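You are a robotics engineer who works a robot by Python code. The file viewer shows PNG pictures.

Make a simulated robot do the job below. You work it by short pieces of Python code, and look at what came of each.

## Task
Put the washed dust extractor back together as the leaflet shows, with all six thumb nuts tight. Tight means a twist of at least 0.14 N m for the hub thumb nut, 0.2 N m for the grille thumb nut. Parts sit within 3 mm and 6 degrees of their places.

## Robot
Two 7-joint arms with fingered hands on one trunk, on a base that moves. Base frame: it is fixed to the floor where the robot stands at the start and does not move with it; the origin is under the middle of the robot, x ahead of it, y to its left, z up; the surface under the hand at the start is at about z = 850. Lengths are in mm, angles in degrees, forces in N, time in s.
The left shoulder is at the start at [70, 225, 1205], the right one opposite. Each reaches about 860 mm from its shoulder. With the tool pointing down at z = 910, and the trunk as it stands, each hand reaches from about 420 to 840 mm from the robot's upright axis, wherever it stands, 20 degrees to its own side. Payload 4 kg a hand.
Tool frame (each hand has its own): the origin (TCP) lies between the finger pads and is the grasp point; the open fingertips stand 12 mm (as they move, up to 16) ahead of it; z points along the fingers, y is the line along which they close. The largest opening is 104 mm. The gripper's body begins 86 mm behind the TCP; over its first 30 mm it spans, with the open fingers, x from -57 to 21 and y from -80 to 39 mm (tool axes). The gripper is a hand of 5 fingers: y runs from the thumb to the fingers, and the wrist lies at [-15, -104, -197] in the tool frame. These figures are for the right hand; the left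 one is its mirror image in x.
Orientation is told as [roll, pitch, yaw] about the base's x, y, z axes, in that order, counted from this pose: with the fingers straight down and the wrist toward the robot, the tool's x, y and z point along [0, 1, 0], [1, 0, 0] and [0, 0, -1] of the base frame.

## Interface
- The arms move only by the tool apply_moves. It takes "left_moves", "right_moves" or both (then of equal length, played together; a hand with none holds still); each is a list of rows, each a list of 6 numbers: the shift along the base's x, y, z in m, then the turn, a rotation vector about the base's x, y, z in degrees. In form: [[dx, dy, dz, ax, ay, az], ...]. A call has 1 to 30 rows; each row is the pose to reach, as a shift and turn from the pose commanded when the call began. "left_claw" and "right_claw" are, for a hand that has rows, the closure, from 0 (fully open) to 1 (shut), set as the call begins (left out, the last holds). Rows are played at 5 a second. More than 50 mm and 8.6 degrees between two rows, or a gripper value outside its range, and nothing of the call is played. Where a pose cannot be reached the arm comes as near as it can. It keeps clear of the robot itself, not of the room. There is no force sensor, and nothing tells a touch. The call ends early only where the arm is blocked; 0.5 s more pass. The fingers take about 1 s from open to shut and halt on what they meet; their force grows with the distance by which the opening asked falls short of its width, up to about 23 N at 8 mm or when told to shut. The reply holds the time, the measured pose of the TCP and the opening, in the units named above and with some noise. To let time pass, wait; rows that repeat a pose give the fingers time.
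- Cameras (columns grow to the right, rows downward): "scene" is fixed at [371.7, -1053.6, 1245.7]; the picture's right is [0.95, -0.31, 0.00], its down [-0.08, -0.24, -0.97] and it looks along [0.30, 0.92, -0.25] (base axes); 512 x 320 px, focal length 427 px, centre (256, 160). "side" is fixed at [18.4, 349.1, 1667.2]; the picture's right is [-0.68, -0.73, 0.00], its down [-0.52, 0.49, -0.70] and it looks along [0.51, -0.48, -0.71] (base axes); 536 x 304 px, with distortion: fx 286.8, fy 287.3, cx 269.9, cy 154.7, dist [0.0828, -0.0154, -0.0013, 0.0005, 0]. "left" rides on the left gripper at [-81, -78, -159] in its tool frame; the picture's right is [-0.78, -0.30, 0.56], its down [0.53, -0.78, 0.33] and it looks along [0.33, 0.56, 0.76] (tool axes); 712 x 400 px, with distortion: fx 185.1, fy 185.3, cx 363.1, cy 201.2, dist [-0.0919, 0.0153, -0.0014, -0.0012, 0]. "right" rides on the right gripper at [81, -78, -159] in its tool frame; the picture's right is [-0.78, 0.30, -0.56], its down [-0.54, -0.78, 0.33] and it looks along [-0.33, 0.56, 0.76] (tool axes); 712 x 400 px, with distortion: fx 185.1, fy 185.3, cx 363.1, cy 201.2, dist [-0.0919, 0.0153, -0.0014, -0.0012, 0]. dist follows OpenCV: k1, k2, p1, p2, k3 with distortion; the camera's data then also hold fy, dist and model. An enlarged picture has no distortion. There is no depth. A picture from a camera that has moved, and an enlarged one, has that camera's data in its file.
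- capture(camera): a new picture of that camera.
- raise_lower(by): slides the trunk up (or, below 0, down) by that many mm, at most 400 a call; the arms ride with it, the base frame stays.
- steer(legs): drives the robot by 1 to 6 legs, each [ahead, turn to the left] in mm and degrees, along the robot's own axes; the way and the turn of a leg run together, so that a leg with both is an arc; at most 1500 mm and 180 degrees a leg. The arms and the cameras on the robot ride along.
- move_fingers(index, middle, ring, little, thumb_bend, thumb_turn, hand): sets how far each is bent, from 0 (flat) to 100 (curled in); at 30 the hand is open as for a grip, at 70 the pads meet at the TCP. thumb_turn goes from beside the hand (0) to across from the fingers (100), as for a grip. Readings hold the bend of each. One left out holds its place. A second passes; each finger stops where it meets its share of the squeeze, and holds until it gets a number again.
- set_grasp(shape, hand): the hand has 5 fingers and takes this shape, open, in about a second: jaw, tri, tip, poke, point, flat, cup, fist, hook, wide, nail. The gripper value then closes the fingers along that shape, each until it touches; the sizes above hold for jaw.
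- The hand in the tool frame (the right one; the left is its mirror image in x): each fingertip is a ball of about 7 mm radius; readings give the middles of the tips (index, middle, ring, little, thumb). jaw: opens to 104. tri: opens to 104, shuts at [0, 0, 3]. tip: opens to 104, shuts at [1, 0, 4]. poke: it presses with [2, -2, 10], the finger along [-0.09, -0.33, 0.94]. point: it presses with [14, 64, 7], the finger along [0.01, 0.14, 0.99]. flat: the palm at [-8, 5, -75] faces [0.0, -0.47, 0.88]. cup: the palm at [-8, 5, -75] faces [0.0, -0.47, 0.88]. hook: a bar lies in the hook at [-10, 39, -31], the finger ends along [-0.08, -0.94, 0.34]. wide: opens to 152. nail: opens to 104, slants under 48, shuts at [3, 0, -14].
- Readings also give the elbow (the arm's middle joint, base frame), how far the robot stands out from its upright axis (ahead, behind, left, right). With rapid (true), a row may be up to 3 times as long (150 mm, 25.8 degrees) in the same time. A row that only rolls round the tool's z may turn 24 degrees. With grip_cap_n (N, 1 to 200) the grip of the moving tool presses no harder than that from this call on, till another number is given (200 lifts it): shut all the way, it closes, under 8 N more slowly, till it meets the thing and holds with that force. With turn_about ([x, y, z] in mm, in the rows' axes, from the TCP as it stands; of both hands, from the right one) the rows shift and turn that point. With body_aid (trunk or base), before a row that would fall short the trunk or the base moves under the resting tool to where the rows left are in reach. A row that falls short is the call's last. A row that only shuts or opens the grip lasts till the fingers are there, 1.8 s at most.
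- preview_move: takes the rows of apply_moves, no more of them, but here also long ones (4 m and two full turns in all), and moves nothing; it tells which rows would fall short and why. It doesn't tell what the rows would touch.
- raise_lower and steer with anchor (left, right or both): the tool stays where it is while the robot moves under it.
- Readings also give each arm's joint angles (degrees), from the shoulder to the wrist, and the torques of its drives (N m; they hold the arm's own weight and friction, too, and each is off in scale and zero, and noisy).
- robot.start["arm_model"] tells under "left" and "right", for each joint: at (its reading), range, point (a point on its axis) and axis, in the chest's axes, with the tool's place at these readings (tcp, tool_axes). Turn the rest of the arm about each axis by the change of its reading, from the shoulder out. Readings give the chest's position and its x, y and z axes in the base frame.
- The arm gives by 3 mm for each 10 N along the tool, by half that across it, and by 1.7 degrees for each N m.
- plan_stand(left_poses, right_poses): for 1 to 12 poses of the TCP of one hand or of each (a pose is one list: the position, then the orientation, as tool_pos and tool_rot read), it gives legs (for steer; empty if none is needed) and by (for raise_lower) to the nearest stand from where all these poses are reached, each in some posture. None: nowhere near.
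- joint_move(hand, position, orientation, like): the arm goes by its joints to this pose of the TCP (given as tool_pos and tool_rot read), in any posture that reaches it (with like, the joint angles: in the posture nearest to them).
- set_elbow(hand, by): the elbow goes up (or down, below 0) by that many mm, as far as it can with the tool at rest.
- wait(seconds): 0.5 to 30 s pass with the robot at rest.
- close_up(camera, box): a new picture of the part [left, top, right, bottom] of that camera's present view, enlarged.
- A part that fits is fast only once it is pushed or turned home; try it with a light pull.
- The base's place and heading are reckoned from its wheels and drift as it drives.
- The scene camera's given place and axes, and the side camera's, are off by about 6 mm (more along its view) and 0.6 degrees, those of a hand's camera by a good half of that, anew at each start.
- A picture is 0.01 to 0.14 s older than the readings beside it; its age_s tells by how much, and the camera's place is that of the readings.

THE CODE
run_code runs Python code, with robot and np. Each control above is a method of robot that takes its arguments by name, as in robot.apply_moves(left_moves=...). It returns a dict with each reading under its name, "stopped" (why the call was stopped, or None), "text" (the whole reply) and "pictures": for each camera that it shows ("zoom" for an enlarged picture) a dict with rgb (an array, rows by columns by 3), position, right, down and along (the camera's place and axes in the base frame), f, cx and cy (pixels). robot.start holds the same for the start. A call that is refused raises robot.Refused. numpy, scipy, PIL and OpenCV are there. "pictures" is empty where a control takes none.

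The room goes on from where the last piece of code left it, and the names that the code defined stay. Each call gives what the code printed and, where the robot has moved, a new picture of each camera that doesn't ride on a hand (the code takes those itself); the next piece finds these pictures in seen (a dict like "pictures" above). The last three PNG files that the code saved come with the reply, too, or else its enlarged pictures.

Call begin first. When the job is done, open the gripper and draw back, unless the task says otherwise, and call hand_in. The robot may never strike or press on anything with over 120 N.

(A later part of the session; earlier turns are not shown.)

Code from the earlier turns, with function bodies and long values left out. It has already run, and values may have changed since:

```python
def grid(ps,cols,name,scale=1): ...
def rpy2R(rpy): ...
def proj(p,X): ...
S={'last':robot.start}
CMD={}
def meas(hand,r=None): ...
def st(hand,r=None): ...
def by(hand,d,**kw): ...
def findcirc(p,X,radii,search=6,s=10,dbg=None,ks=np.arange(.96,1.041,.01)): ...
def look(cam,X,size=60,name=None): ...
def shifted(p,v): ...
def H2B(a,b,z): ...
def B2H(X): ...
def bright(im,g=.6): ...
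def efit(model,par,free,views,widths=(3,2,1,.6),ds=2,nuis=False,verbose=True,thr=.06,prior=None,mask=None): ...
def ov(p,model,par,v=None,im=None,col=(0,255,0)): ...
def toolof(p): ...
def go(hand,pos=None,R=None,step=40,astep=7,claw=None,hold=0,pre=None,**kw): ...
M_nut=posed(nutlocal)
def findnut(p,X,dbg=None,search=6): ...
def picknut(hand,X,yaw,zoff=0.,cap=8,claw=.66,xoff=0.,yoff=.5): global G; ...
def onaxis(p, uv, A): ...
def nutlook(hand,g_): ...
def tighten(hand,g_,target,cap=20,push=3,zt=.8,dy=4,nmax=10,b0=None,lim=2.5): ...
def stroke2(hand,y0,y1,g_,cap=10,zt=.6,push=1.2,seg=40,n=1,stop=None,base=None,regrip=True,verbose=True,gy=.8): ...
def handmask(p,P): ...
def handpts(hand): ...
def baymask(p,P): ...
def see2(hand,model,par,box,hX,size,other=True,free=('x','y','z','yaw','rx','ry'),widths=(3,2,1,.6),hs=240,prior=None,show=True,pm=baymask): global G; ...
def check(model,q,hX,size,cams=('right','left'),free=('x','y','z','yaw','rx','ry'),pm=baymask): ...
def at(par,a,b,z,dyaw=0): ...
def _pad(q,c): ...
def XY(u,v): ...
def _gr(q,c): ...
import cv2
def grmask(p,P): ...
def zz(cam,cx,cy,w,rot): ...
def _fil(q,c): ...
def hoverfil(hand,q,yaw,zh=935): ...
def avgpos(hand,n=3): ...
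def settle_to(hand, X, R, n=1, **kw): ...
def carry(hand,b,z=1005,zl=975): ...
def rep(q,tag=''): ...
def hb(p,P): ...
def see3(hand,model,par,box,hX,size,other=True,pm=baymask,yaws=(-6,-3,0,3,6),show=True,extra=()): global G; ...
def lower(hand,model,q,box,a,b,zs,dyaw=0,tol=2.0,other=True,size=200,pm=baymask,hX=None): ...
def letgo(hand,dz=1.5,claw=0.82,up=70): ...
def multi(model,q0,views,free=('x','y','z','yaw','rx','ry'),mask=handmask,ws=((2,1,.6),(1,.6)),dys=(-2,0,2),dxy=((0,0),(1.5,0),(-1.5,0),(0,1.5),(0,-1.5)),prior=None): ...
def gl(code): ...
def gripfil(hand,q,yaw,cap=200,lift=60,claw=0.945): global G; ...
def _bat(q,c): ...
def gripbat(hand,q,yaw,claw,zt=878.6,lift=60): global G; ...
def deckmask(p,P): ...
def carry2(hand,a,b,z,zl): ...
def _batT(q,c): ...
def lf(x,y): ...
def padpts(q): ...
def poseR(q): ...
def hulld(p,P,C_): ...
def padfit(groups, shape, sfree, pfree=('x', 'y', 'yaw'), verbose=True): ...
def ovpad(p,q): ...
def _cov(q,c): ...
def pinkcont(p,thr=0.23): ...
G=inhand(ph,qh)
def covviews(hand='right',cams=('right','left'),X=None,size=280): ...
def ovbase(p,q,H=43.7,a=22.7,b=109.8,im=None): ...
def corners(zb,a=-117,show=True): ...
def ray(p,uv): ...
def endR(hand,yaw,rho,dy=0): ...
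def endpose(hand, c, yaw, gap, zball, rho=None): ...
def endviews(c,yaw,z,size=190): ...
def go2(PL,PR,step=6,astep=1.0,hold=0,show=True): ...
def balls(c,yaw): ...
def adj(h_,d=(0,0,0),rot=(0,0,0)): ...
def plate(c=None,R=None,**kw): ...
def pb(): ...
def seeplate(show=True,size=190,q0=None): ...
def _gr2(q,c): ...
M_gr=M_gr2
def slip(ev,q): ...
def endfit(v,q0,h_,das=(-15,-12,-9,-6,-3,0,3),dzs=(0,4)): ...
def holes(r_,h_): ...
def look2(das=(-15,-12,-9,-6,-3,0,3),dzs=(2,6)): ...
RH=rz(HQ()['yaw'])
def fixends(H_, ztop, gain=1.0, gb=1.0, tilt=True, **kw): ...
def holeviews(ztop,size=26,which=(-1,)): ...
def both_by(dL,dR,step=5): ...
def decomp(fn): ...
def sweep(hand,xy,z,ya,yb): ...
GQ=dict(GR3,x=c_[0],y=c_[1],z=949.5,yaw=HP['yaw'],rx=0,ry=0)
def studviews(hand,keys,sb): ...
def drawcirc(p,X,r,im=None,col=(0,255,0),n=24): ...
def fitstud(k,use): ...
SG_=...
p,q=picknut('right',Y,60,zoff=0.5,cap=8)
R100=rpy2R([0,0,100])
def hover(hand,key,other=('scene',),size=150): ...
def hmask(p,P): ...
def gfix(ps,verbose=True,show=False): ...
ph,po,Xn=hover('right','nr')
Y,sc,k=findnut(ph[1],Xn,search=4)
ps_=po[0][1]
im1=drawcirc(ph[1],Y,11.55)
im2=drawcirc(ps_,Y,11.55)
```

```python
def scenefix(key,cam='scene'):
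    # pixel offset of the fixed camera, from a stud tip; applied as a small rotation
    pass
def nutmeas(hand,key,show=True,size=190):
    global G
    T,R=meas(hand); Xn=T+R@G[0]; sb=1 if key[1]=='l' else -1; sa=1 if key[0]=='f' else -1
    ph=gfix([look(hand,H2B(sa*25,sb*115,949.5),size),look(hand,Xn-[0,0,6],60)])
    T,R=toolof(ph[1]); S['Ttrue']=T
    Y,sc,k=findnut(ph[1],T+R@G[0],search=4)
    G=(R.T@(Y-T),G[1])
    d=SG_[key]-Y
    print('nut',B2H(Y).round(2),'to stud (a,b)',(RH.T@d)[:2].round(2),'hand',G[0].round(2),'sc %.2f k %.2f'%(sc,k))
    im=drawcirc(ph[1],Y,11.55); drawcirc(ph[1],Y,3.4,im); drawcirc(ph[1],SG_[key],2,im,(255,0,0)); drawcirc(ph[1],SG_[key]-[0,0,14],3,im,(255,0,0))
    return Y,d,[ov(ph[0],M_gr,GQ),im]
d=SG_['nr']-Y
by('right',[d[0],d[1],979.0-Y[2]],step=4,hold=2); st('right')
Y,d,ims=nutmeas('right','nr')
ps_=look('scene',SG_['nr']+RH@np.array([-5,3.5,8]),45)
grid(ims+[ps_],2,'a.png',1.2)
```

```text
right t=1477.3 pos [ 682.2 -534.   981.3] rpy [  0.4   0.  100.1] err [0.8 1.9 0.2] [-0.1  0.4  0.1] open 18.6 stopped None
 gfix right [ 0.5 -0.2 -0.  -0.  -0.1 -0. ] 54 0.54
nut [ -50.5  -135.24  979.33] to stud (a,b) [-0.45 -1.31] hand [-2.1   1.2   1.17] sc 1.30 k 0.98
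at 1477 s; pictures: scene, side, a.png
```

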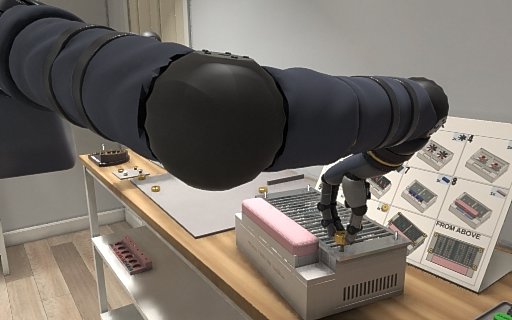

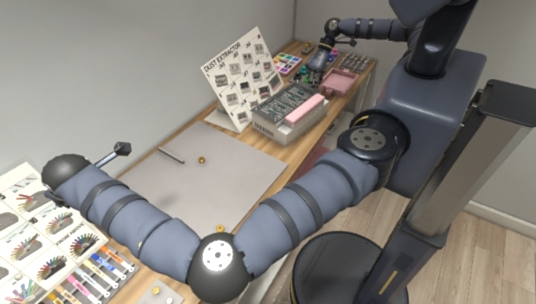

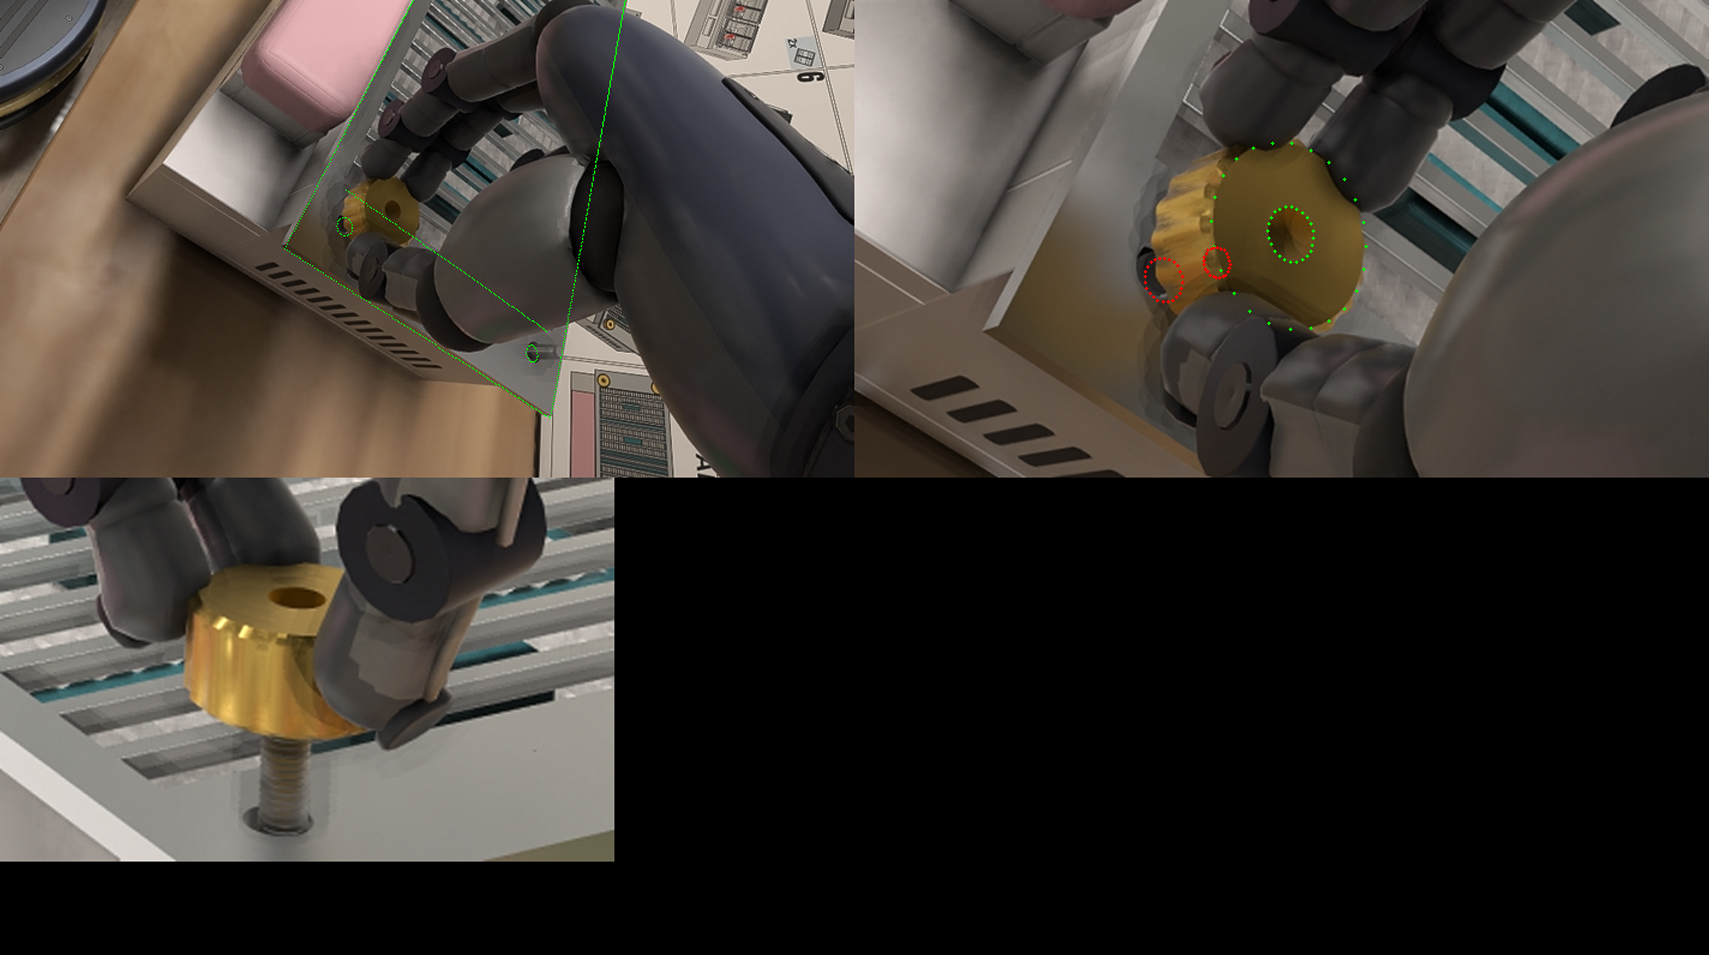

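```python
by('right',[d[0],d[1],-1.0],step=2,hold=2,check=False); st('right')
Y,d,ims=nutmeas('right','nr')
z0=meas('right')[0][2]-CMD['right'][0][2]
assert np.linalg.norm(d[:2])<1.3
for i in range(4):
    by('right',[d[0]*0.7*(i==0),d[1]*0.7*(i==0),-2.0],step=2,hold=1,check=False); st('right')
    e=meas('right')[0][2]-CMD['right'][0][2]
    if e>1.8: break
Y,d,ims=nutmeas('right','nr')
print(S['last']['right_fingertips'])
ps_=look('scene',SG_['nr']+RH@np.array([-5,3.5,3]),45)
grid(ims+[ps_],2,'a.png',1.2)
```

```text
right t=1478.0 pos [ 681.7 -536.3  981.6] rpy [  0.3   0.  100.1] err [0.6 0.9 1.5] [-0.1  0.3  0.1] open 18.6 stopped None
 gfix right [ 0.4  0.   0.2  0.  -0.1  0. ] 54 0.5
nut [ -51.   -136.53  979.24] to stud (a,b) [ 0.05 -0.02] hand [-2.14  1.2   1.17] sc 1.29 k 0.98
right t=1478.7 pos [ 681.4 -537.   978.6] rpy [  0.3   0.  100.1] err [0.3 0.3 0.5] [-0.1  0.3  0.1] open 18.6 stopped None
right t=1479.2 pos [ 681.7 -536.4  976.5] rpy [  0.3   0.  100.1] err [0.6 0.9 0.4] [-0.1  0.3  0.1] open 18.6 stopped None
right t=1479.8 pos [ 681.8 -537.   974.3] rpy [  0.4   0.  100.1] err [0.7 0.3 0.2] [-0.1  0.4  0.1] open 18.6 stopped None
right t=1480.3 pos [ 681.3 -535.9  972.6] rpy [  0.4   0.  100.1] err [0.2 1.4 0.5] [-0.1  0.4  0.1] open 18.6 stopped None
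 gfix right [ 0.6 -0.3 -0.  -0.  -0.  -0. ] 43 0.53
nut [ -51.29 -135.87  970.25] to stud (a,b) [ 0.34 -0.68] hand [-2.13  1.24  1.17] sc 1.23 k 0.98
[[7.9, 14.1, 2.9], [-9.7, 16.3, 3.3], [-25.0, -3.8, -65.1], [-36.7, -6.3, -70.4], [0.1, -17.3, 3.4]]
at 1480 s; pictures: scene, side, a.png
```

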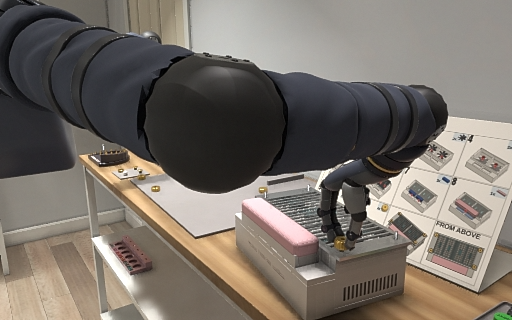

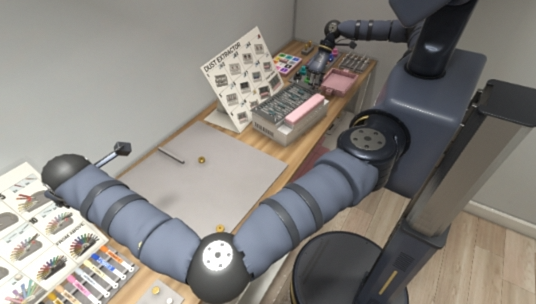

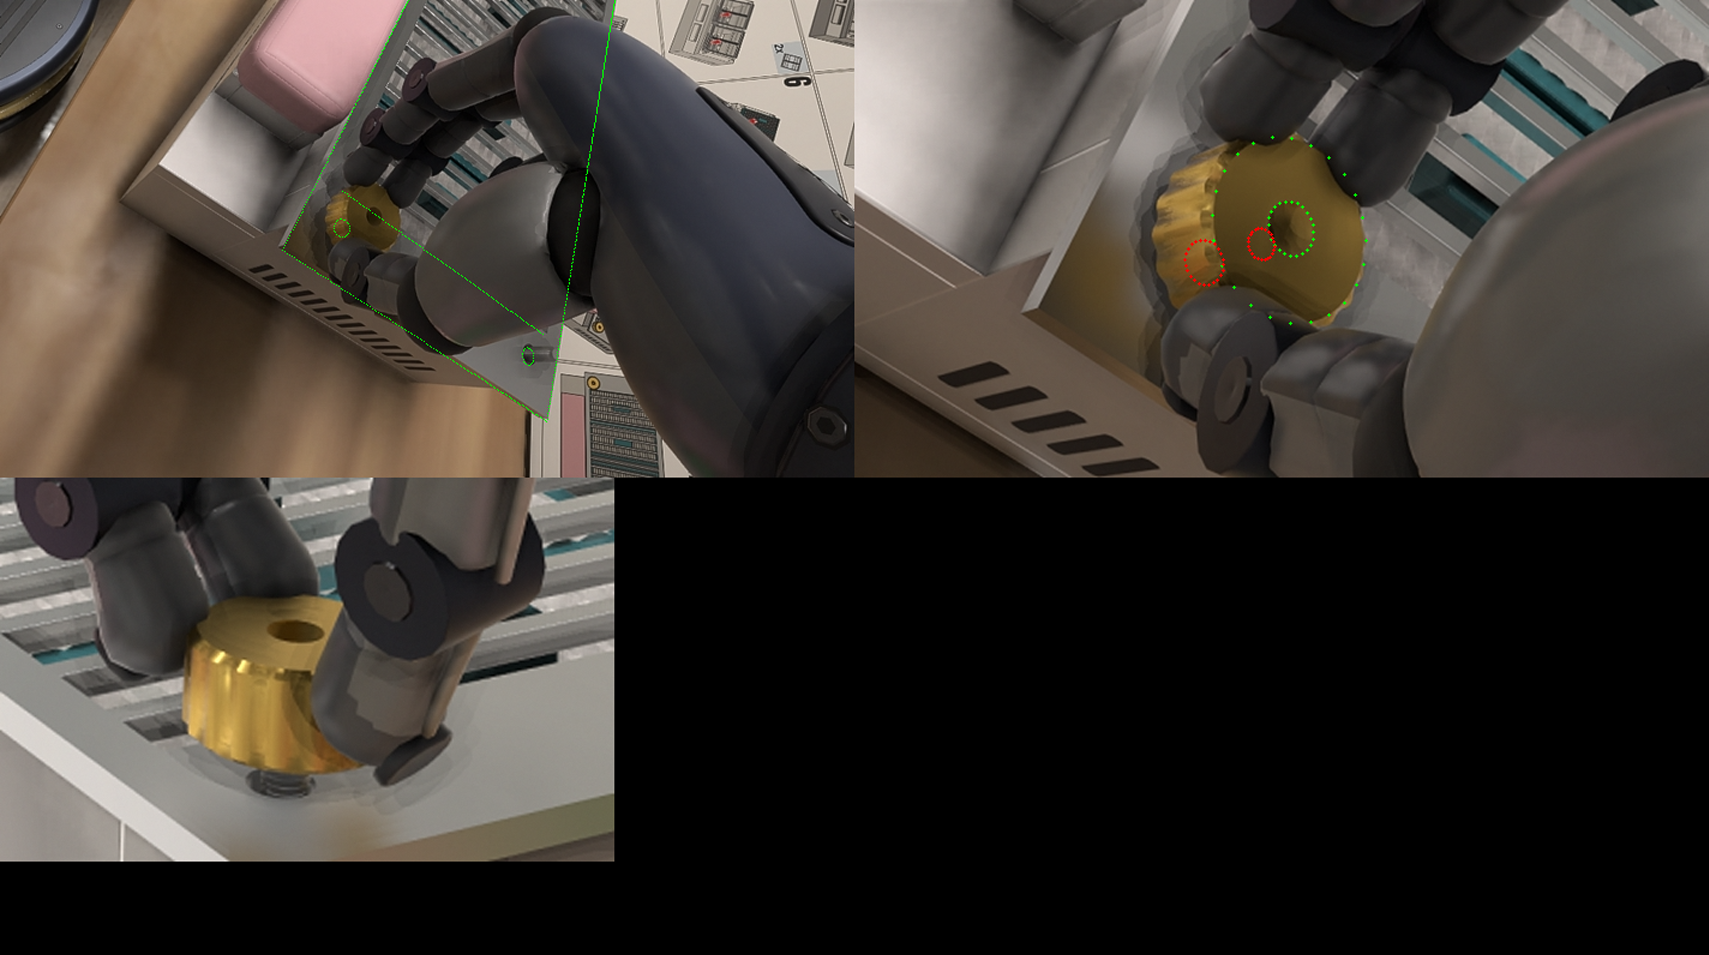

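```python
for i in range(4):
    by('right',[d[0]*0.5*(i==0),d[1]*0.5*(i==0),-1.5],step=2,hold=1,check=False); st('right')
    e=avgpos('right',2)[2]-CMD['right'][0][2]
    print(round(e,2),S['last']['right_fingertips'][:2],S['last']['right_fingertips'][4])
    if e>1.5: break
Y,d,ims=nutmeas('right','nr')
ps_=look('scene',SG_['nr']+RH@np.array([-5,3.5,-2]),45)
grid(ims+[ps_],2,'a.png',1.2)
```

```text
right t=1481.0 pos [ 681.  -536.2  970.5] rpy [  0.4   0.  100.1] err [-0.3  1.4 -0.1] [-0.1  0.4  0.1] open 18.5 stopped None
-0.01 [[7.9, 14.1, 2.9], [-9.2, 16.1, 3.1]] [0.1, -17.3, 3.4]
right t=1482.3 pos [ 681.1 -535.8  969.6] rpy [  0.4   0.  100.1] err [-0.2  1.8  0.5] [-0.1  0.4  0.1] open 18.3 stopped None
0.54 [[7.9, 14.4, 3.4], [-10.3, 16.7, 3.8]] [0.1, -17.3, 3.4]
right t=1483.6 pos [ 680.6 -535.4  968.6] rpy [  0.3   0.  100.1] err [-0.7  2.2  1. ] [-0.1  0.3  0.1] open 18.7 stopped None
1.04 [[7.8, 13.2, 3.5], [-7.5, 15.3, 3.0]] [0.1, -17.3, 3.4]
right t=1484.6 pos [ 680.6 -535.5  968.3] rpy [  0.3   0.  100.1] err [-0.7  2.1  2.2] [-0.1  0.3  0.1] open 18.8 stopped None
2.19 [[7.8, 13.2, 3.5], [-7.5, 15.3, 3.0]] [0.4, -16.2, 2.8]
 gfix right [ 0.8 -0.8 -0.2 -0.1 -0.1 -0.1] 44 0.52
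nut [ -51.4  -137.21  966.57] to stud (a,b) [0.45 0.66] hand [-2.2   2.04  1.17] sc 1.30 k 1.00
at 1485 s; pictures: scene, side, a.png
```

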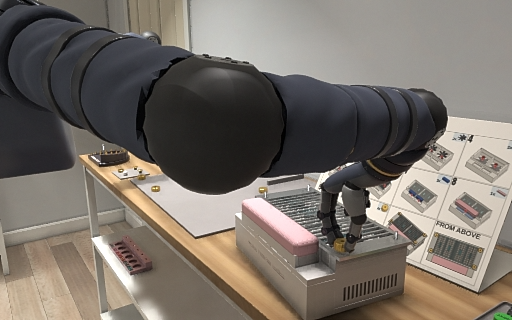

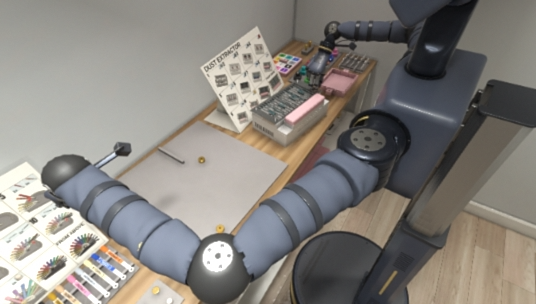

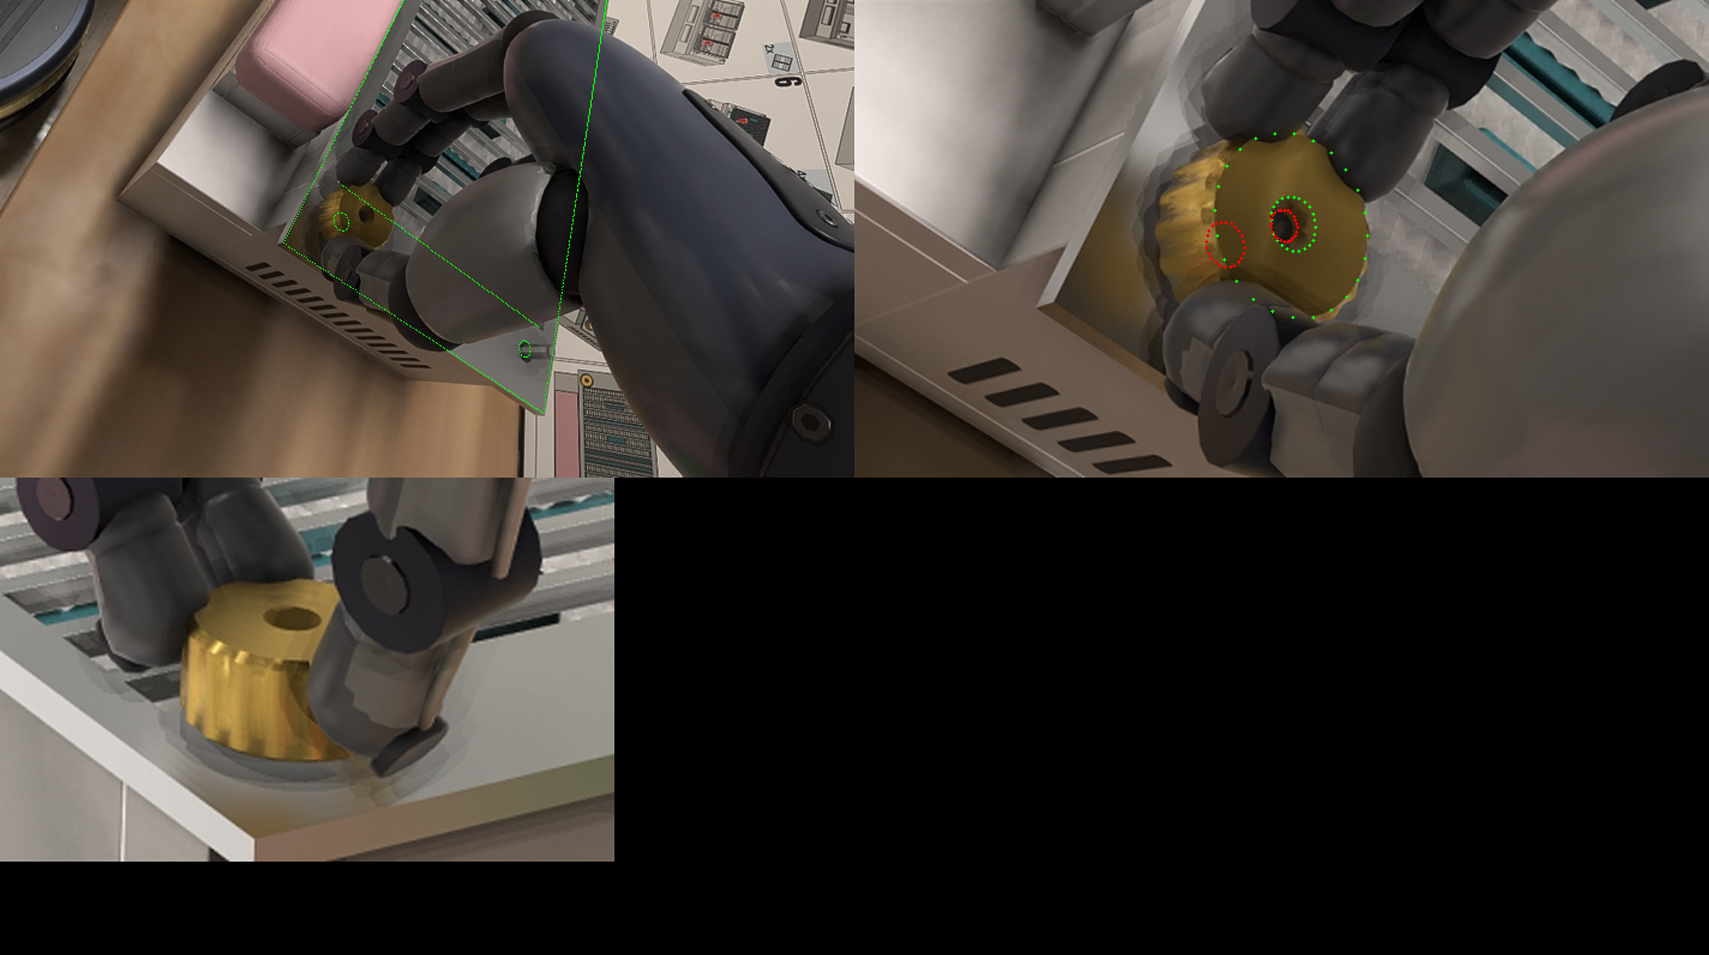

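```python
def nutnow(hand,key,zg,size=190,verbose=True):
    sb=1 if key[1]=='l' else -1; sa=1 if key[0]=='f' else -1
    A=SG_[key]
    ph=gfix([look(hand,H2B(sa*25,sb*115,949.5),size),look(hand,[A[0],A[1],zg-4],60)],verbose=False)
    T,R=toolof(ph[1])
    Y,sc,k=findnut(ph[1],np.array([A[0],A[1],zg]),search=4)
    z,miss=onaxis(ph[1],proj(ph[1],Y),A)
    g=R.T@(np.array([A[0],A[1],z])-T)
    if verbose: print('  nut z %.2f miss %.2f sc %.2f k %.2f'%(z,miss,sc,k),'in hand',g.round(2))
    Yt=np.array([A[0],A[1],z])
    im=drawcirc(ph[1],Y,11.55); drawcirc(ph[1],Y,3.4,im); drawcirc(ph[1],A,2,im,(255,0,0))
    return z,g,miss,sc,im,ph
log,hit=stroke2('right',100,-20,np.array([-2.0,1.6,1.2]),push=1.5,seg=30,n=1,regrip=False)
st('right')
z,g_,miss,sc,im,ph=nutnow('right','nr',966.3)
ps_=look('scene',SG_['nr']+RH@np.array([-5,3.5,-2]),45)
grid([im,ps_],2,'a.png',1.2)
```

```text
twist 70:0.02 40:-0.04 10:0.06 -20:-0.04
right t=1495.7 pos [ 684.  -536.1  968.2] rpy [  0.    0.  100.3] err [0.9 0.3 0.3] [0.  0.  0.3] open 33.5 stopped None
  nut z 965.27 miss -0.11 sc 1.32 k 1.00 in hand [0.24 2.38 1.97]
at 1496 s; pictures: scene, side, a.png
```

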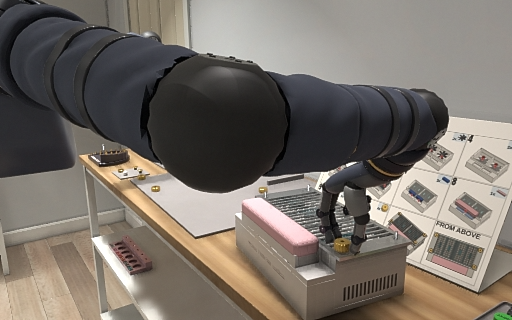

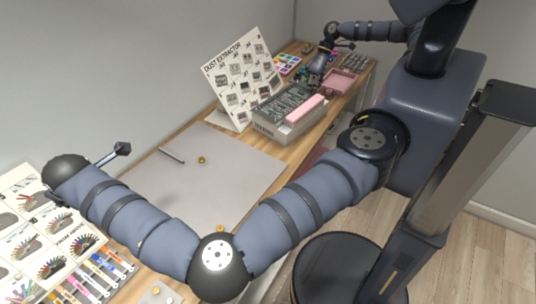

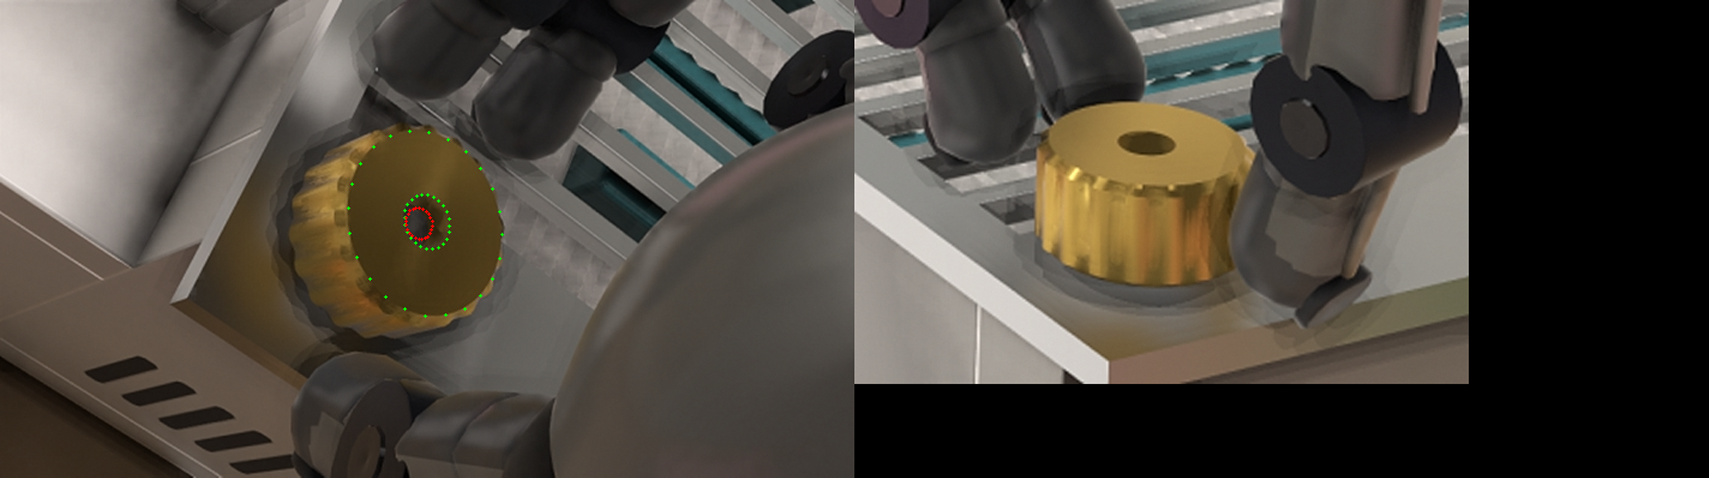

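```python
NZ={'nr':z}
def sceneholez(key,off,zg):
    A=SG_[key]+off
    p=look('scene',[A[0],A[1],958],45)
    Y,uv,sc,k=findcirc(p,np.array([A[0],A[1],zg]),[3.4,11.55],search=5,ks=np.array([1.0]))
    z,miss=onaxis(p,uv,A)
    return z,miss,sc,p
def rundown(hand,key,y0,y1,n,cap=10,zt=0.9,push=1.2,stop=0.13,base=lambda y:0.0,seg=30,off=None):
    ims=[]
    for i in range(n):
        z,g,miss,sc,im,ph=nutnow(hand,key,NZ[key])
        assert sc>0.9 and abs(miss)<1.5 and np.linalg.norm(g[:2])<5,(sc,miss,g)
        NZ[key]=z
        if off is not None: print('  scene z %.2f miss %.2f sc %.2f'%sceneholez(key,off,z)[:3])
        log,hit=stroke2(hand,y0,y1,g,cap=cap,zt=zt,push=push,seg=seg,n=1,stop=stop,base=base,gy=0.8)
        LOG.append((key,log))
        if hit: print('HIT'); break
    z,g,miss,sc,im,ph=nutnow(hand,key,NZ[key]); NZ[key]=z
    if off is not None: print('  scene z %.2f miss %.2f sc %.2f'%sceneholez(key,off,z)[:3])
    return z,g,im,hit
LOG=[]
OFFS=RH@np.array([-5.2,3.8,0])
z,g_,im,hit=rundown('right','nr',100,-20,4,off=OFFS)
ps_=look('scene',SG_['nr']+RH@np.array([-5,3.5,-2]),45)
grid([im,ps_],2,'a.png',1.2)
```

```text
nut z 965.41 miss -0.20 sc 1.37 k 1.00 in hand [0.4  2.4  1.92]
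  scene z 967.59 miss 1.40 sc 1.77
  twist 70:0.06 40:-0.07 10:-0.04 -20:-0.02
  nut z 964.59 miss 0.05 sc 1.33 k 1.00 in hand [-0.32 -0.25  1.71]
  scene z 967.06 miss 1.30 sc 1.38
  twist 70:0.10 40:0.00 10:0.00 -20:0.04
  nut z 966.93 miss 1.48 sc 1.34 k 1.01 in hand [ 0.   -0.78 -0.43]
  scene z 966.95 miss 1.40 sc 1.83
  twist 70:0.07 40:0.08 10:0.02 -20:-0.04
  nut z 964.17 miss -0.06 sc 1.38 k 0.99 in hand [-0.23  3.16  3.22]
  scene z 966.62 miss 1.41 sc 1.76
  twist 70:0.10 40:-0.10 10:-0.04 -20:-0.04
  nut z 965.74 miss 1.31 sc 1.34 k 1.00 in hand [-0.45 -0.46  0.57]
  scene z 966.30 miss 1.42 sc 1.77
at 1546 s; pictures: scene, side, a.png
```

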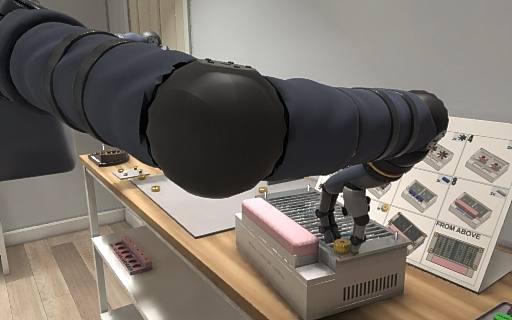

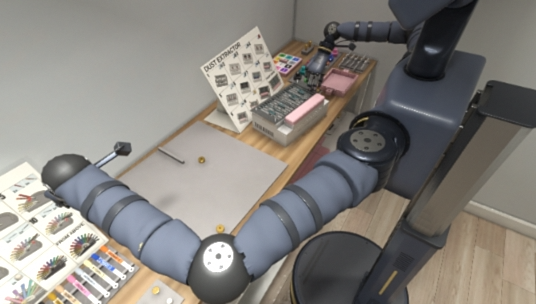

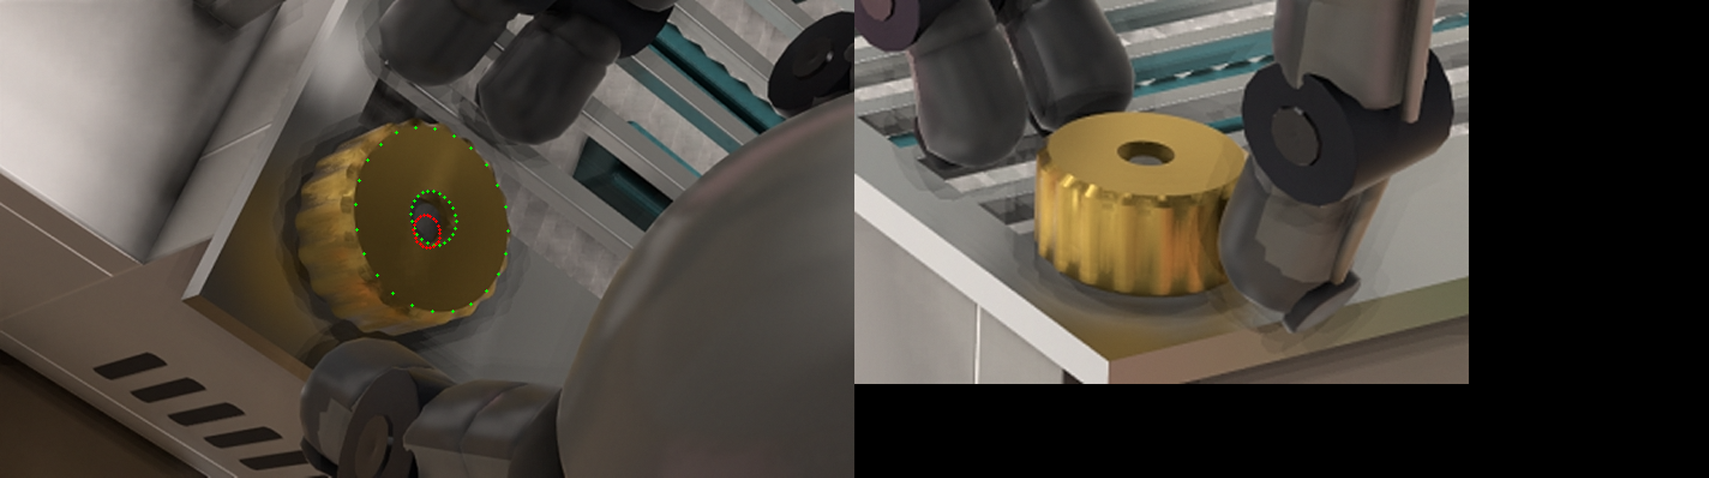

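```python
def nutrel(hand,key,zg,verbose=True):
    A=SG_[key]
    p=look(hand,[A[0],A[1],zg-4],60); T,R=toolof(p)
    Y,sc,k=findnut(p,np.array([A[0],A[1],zg]),search=4)
    g=R.T@(Y-T)
    if verbose: print('  nut',B2H(Y).round(2),'sc %.2f k %.2f'%(sc,k),'in hand',g.round(2),'TCPz',round(T[2],2))
    im=drawcirc(p,Y,11.55); drawcirc(p,Y,3.4,im)
    return g,sc,im,p,Y
def rundown(hand,key,y0,y1,n,cap=10,zt=0.9,push=1.2,stop=0.13,base=lambda y:0.0,seg=30,off=None,gy=0.8):
    for i in range(n):
        if off is not None:
            zs=sceneholez(key,off,NZ[key]+1.0)[0]-1.0; print('  scene z %.2f'%zs)
            if abs(zs-NZ[key])<1: NZ[key]=zs
        g,sc,im,p,Y=nutrel(hand,key,NZ[key])
        assert sc>0.9 and np.linalg.norm(g[:2])<5,(sc,g)
        g0=np.array([0,gy,zt+0.3]); g=g0+0.6*(g-g0)
        log,hit=stroke2(hand,y0,y1,g,cap=cap,zt=zt,push=push,seg=seg,n=1,stop=stop,base=base,gy=gy)
        LOG.append((key,log)); NZ[key]-=(y0-log[-1][0])/360.
        if hit: print('HIT'); break
    if off is not None:
        zs=sceneholez(key,off,NZ[key]+1.0)[0]-1.0; print('  scene z %.2f'%zs)
        if abs(zs-NZ[key])<1: NZ[key]=zs
    g,sc,im,p,Y=nutrel(hand,key,NZ[key])
    return NZ[key],g,im,hit
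NZ['nr']=965.3
z,g_,im,hit=rundown('right','nr',100,-20,6,off=OFFS)
ps_=look('scene',SG_['nr']+RH@np.array([-5,3.5,-2]),45)
grid([im,ps_],2,'a.png',1.2)
```

```text
scene z 965.29
  nut [ -52.31 -135.47  965.29] sc 1.36 k 1.00 in hand [0.38 0.62 0.93] TCPz 966.21
  twist 70:-0.04 40:0.04 10:0.04 -20:-0.05
  scene z 964.97
  nut [ -52.99 -136.49  964.97] sc 1.42 k 0.99 in hand [0.77 0.16 0.58] TCPz 965.55
  twist 70:0.01 40:-0.02 10:-0.02 -20:-0.01
  scene z 964.65
  nut [ -51.76 -136.03  964.65] sc 1.43 k 1.00 in hand [0.05 0.82 2.27] TCPz 966.92
  twist 70:0.01 40:-0.03 10:0.04 -20:-0.04
  scene z 964.34
  nut [ -52.79 -136.69  964.34] sc 1.43 k 1.00 in hand [0.23 1.1  1.24] TCPz 965.58
  twist 70:0.08 40:-0.07 10:-0.04 -20:-0.06
  scene z 964.04
  nut [ -52.03 -135.12  964.04] sc 1.43 k 1.00 in hand [-0.42  0.9   3.03] TCPz 967.06
  twist 70:0.10 40:0.07 10:-0.12 -20:-0.14
HIT
  scene z 963.93
  nut [ -52.84 -136.32  963.93] sc 1.43 k 0.99 in hand [-0.54  1.21  1.33] TCPz 965.26
at 1610 s; pictures: scene, side, a.png
```

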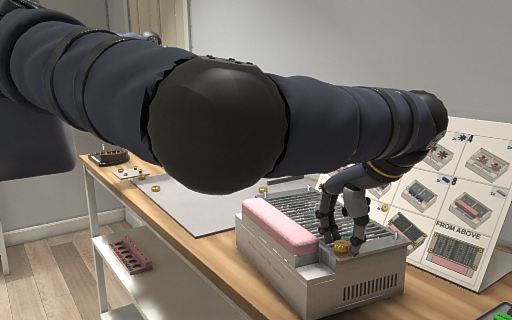

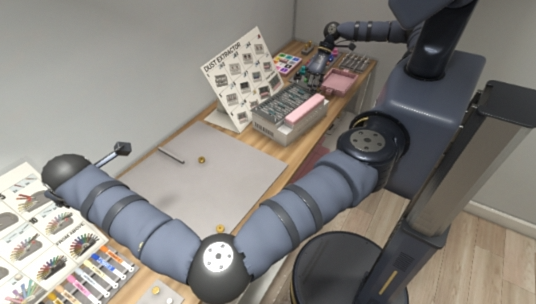

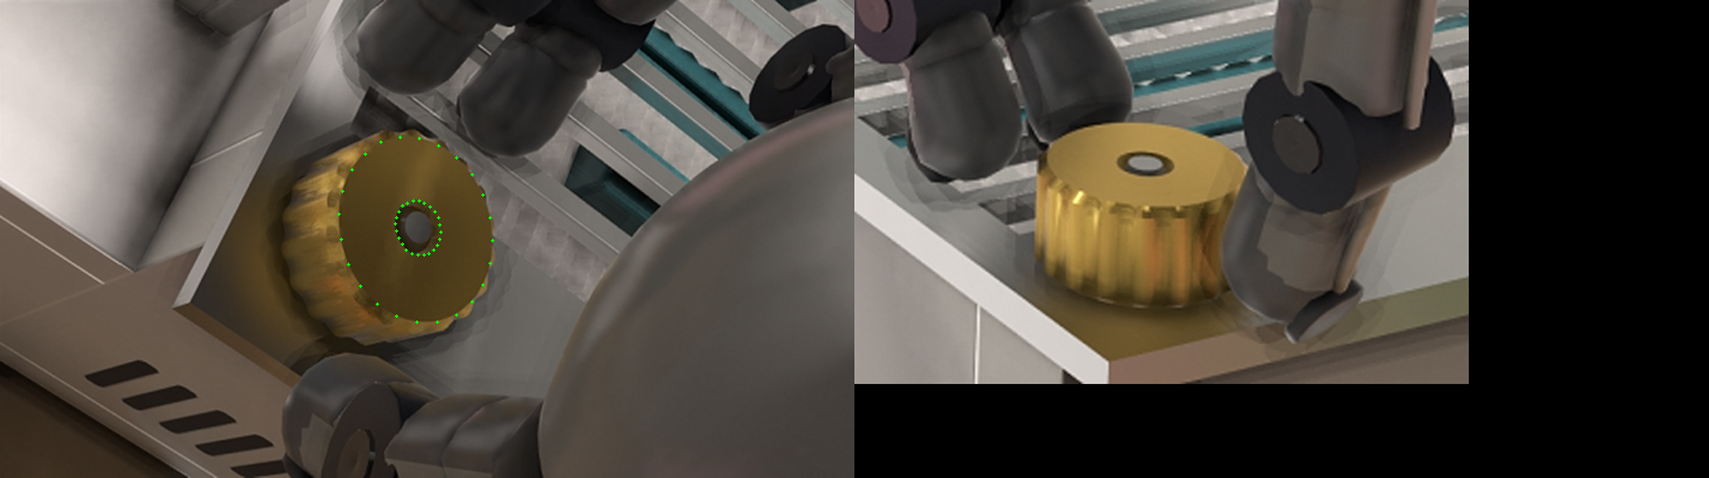

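```python
best=tighten('right',g_,0.30,cap=23,push=2,zt=0.6,dy=4,nmax=10)
print(best)
```

```text
baseline [0.02 0.01 0.03]
right t=1619.7 pos [ 682.3 -535.   963.3] rpy [  0.2   0.  100.1] err [-0.6 -0.   1. ] [-0.   0.2  0.1] open 13.8 stopped None
start [-0.   0.7  0.6] ribs 16.1 (0.03) twist 0.01
yaw 96 twist -0.02 [0.38 0.13 0.02] yaw err 0.1 zerr 0.9 ribs world 0.7 (0.03) nut [-0.   0.9  0.6] [10.3, -7.8, 0.3]
yaw 92 twist -0.00 [ 0.38  0.23 -0.  ] yaw err 0.3 zerr 0.6 ribs world 17.0 (0.04) nut [-0.5  1.   0.6] [10.2, -11.0, 1.3]
yaw 88 twist 0.00 [0.47 0.29 0.01] yaw err -0.1 zerr 0.6 ribs world 17.1 (0.03) nut [-0.8  1.1  0.6] [10.2, -10.3, 0.4]
yaw 84 twist -0.04 [0.3  0.39 0.02] yaw err 0.5 zerr 1.3 ribs world 17.7 (0.03) nut [-1.8  1.3  0.6] [10.4, -10.3, -1.8]
yaw 80 twist -0.09 [0.19 0.57 0.03] yaw err 0.3 zerr 1.6 ribs world 0.4 (0.03) nut [-2.2  1.4  0.6] [9.4, -10.1, -1.7]
yaw 76 twist -0.18 [0.02 0.93 0.05] yaw err 0.6 zerr 1.5 ribs world 16.9 (0.07) nut [-2.7  1.1  0.6] [9.4, -10.1, -0.8]
-0.17521443534770575
at 1631 s; pictures: scene, side, a.png
```

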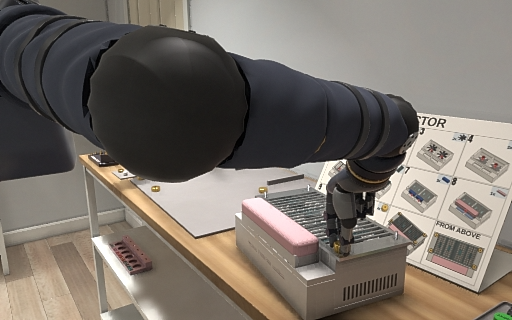

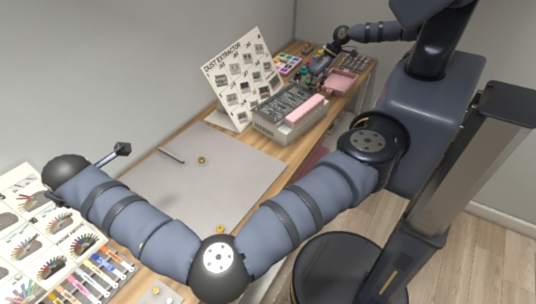

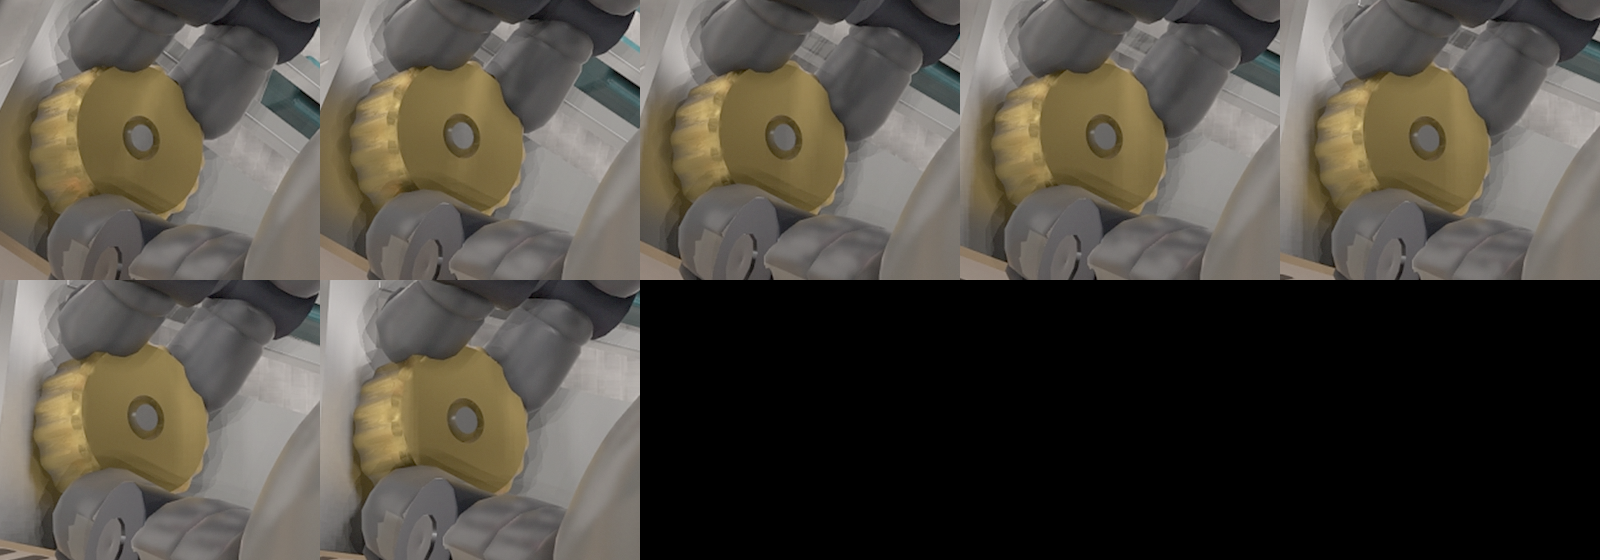

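```python
def unwrap(p,Y,half=55,r=12.2,zs=(2.5,11.5)):
    d=p['position']-Y; a0=np.degrees(np.arctan2(d[1],d[0]))
    an=np.arange(np.round(a0)-half,np.round(a0)+half+0.01,0.25)
    Z=np.linspace(zs[0],zs[1],36)
    P=np.stack([Y[0]+r*np.cos(np.radians(an))[None,:]+0*Z[:,None],Y[1]+r*np.sin(np.radians(an))[None,:]+0*Z[:,None],Y[2]-Z[:,None]+0*an[None,:]],-1)
    uv=np.array([proj(p,x) for x in P.reshape(-1,3)]) if False else proj(p,P.reshape(-1,3))
    uv=np.asarray(uv).reshape(P.shape[0],P.shape[1],2).astype(np.float32)
    return an,cv2.remap(p['rgb'],uv[...,0],uv[...,1],cv2.INTER_LINEAR)
def ribs2(p,Y,N=20,**kw):
    an,im=unwrap(p,Y,**kw); f=im.astype(float)
    gold=((f[...,0]-f[...,2])/(f.sum(-1)+1)>0.14).mean(0)>0.8
    s=np.log(f[...,:2].mean(-1)+5).mean(0)
    w=gold*np.hanning(len(an))
    from scipy.ndimage import gaussian_filter1d as gf
    s=s-gf(s*gold,40)/(gf(gold*1.0,40)+1e-6)
    c=(w*s*np.exp(-1j*N*np.radians(an))).sum()/(w.sum()+1e-9)
    return (-np.degrees(np.angle(c))/N)%(360/N),abs(c),an,im
def strip(an,im,lo,hi):
    o=np.zeros((im.shape[0],int((hi-lo)*4)+1,3),np.uint8)
    a=((an-lo)%360); i=np.round(a*4).astype(int); ok=i<o.shape[1]
    o[:,i[ok]]=bright(im)[:,ok]; return o
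p,Y,gg=nutlook('right',np.array([-2.7,1.1,0.6]))
for N in (16,18,20,22,24): print(N,np.round(ribs2(p,Y,N)[:2],3))
A=SG_['nr']+OFFS
ps_=look('scene',[A[0],A[1],958],45); Ys,uv,sc,k=findcirc(ps_,np.array([A[0],A[1],964.9]),[3.4,11.55],search=5,ks=np.array([1.0]))
for N in (16,18,20,22,24): print('scene',N,np.round(ribs2(ps_,Ys,N,half=80)[:2],3))
_,_,an,im=ribs2(p,Y); _,_,an2,im2=ribs2(ps_,Ys,half=80)
grid([p['rgb'],ps_['rgb'],bright(im),bright(im2)],2,'a.png',1.2)
```

```text
16 [11.297  0.027]
18 [15.494  0.043]
20 [17.174  0.058]
22 [1.896 0.053]
24 [4.58  0.032]
scene 16 [6.031 0.023]
scene 18 [7.762 0.017]
scene 20 [8.359 0.016]
scene 22 [9.466 0.021]
scene 24 [11.012  0.025]
at 1631 s; pictures: a.png
```

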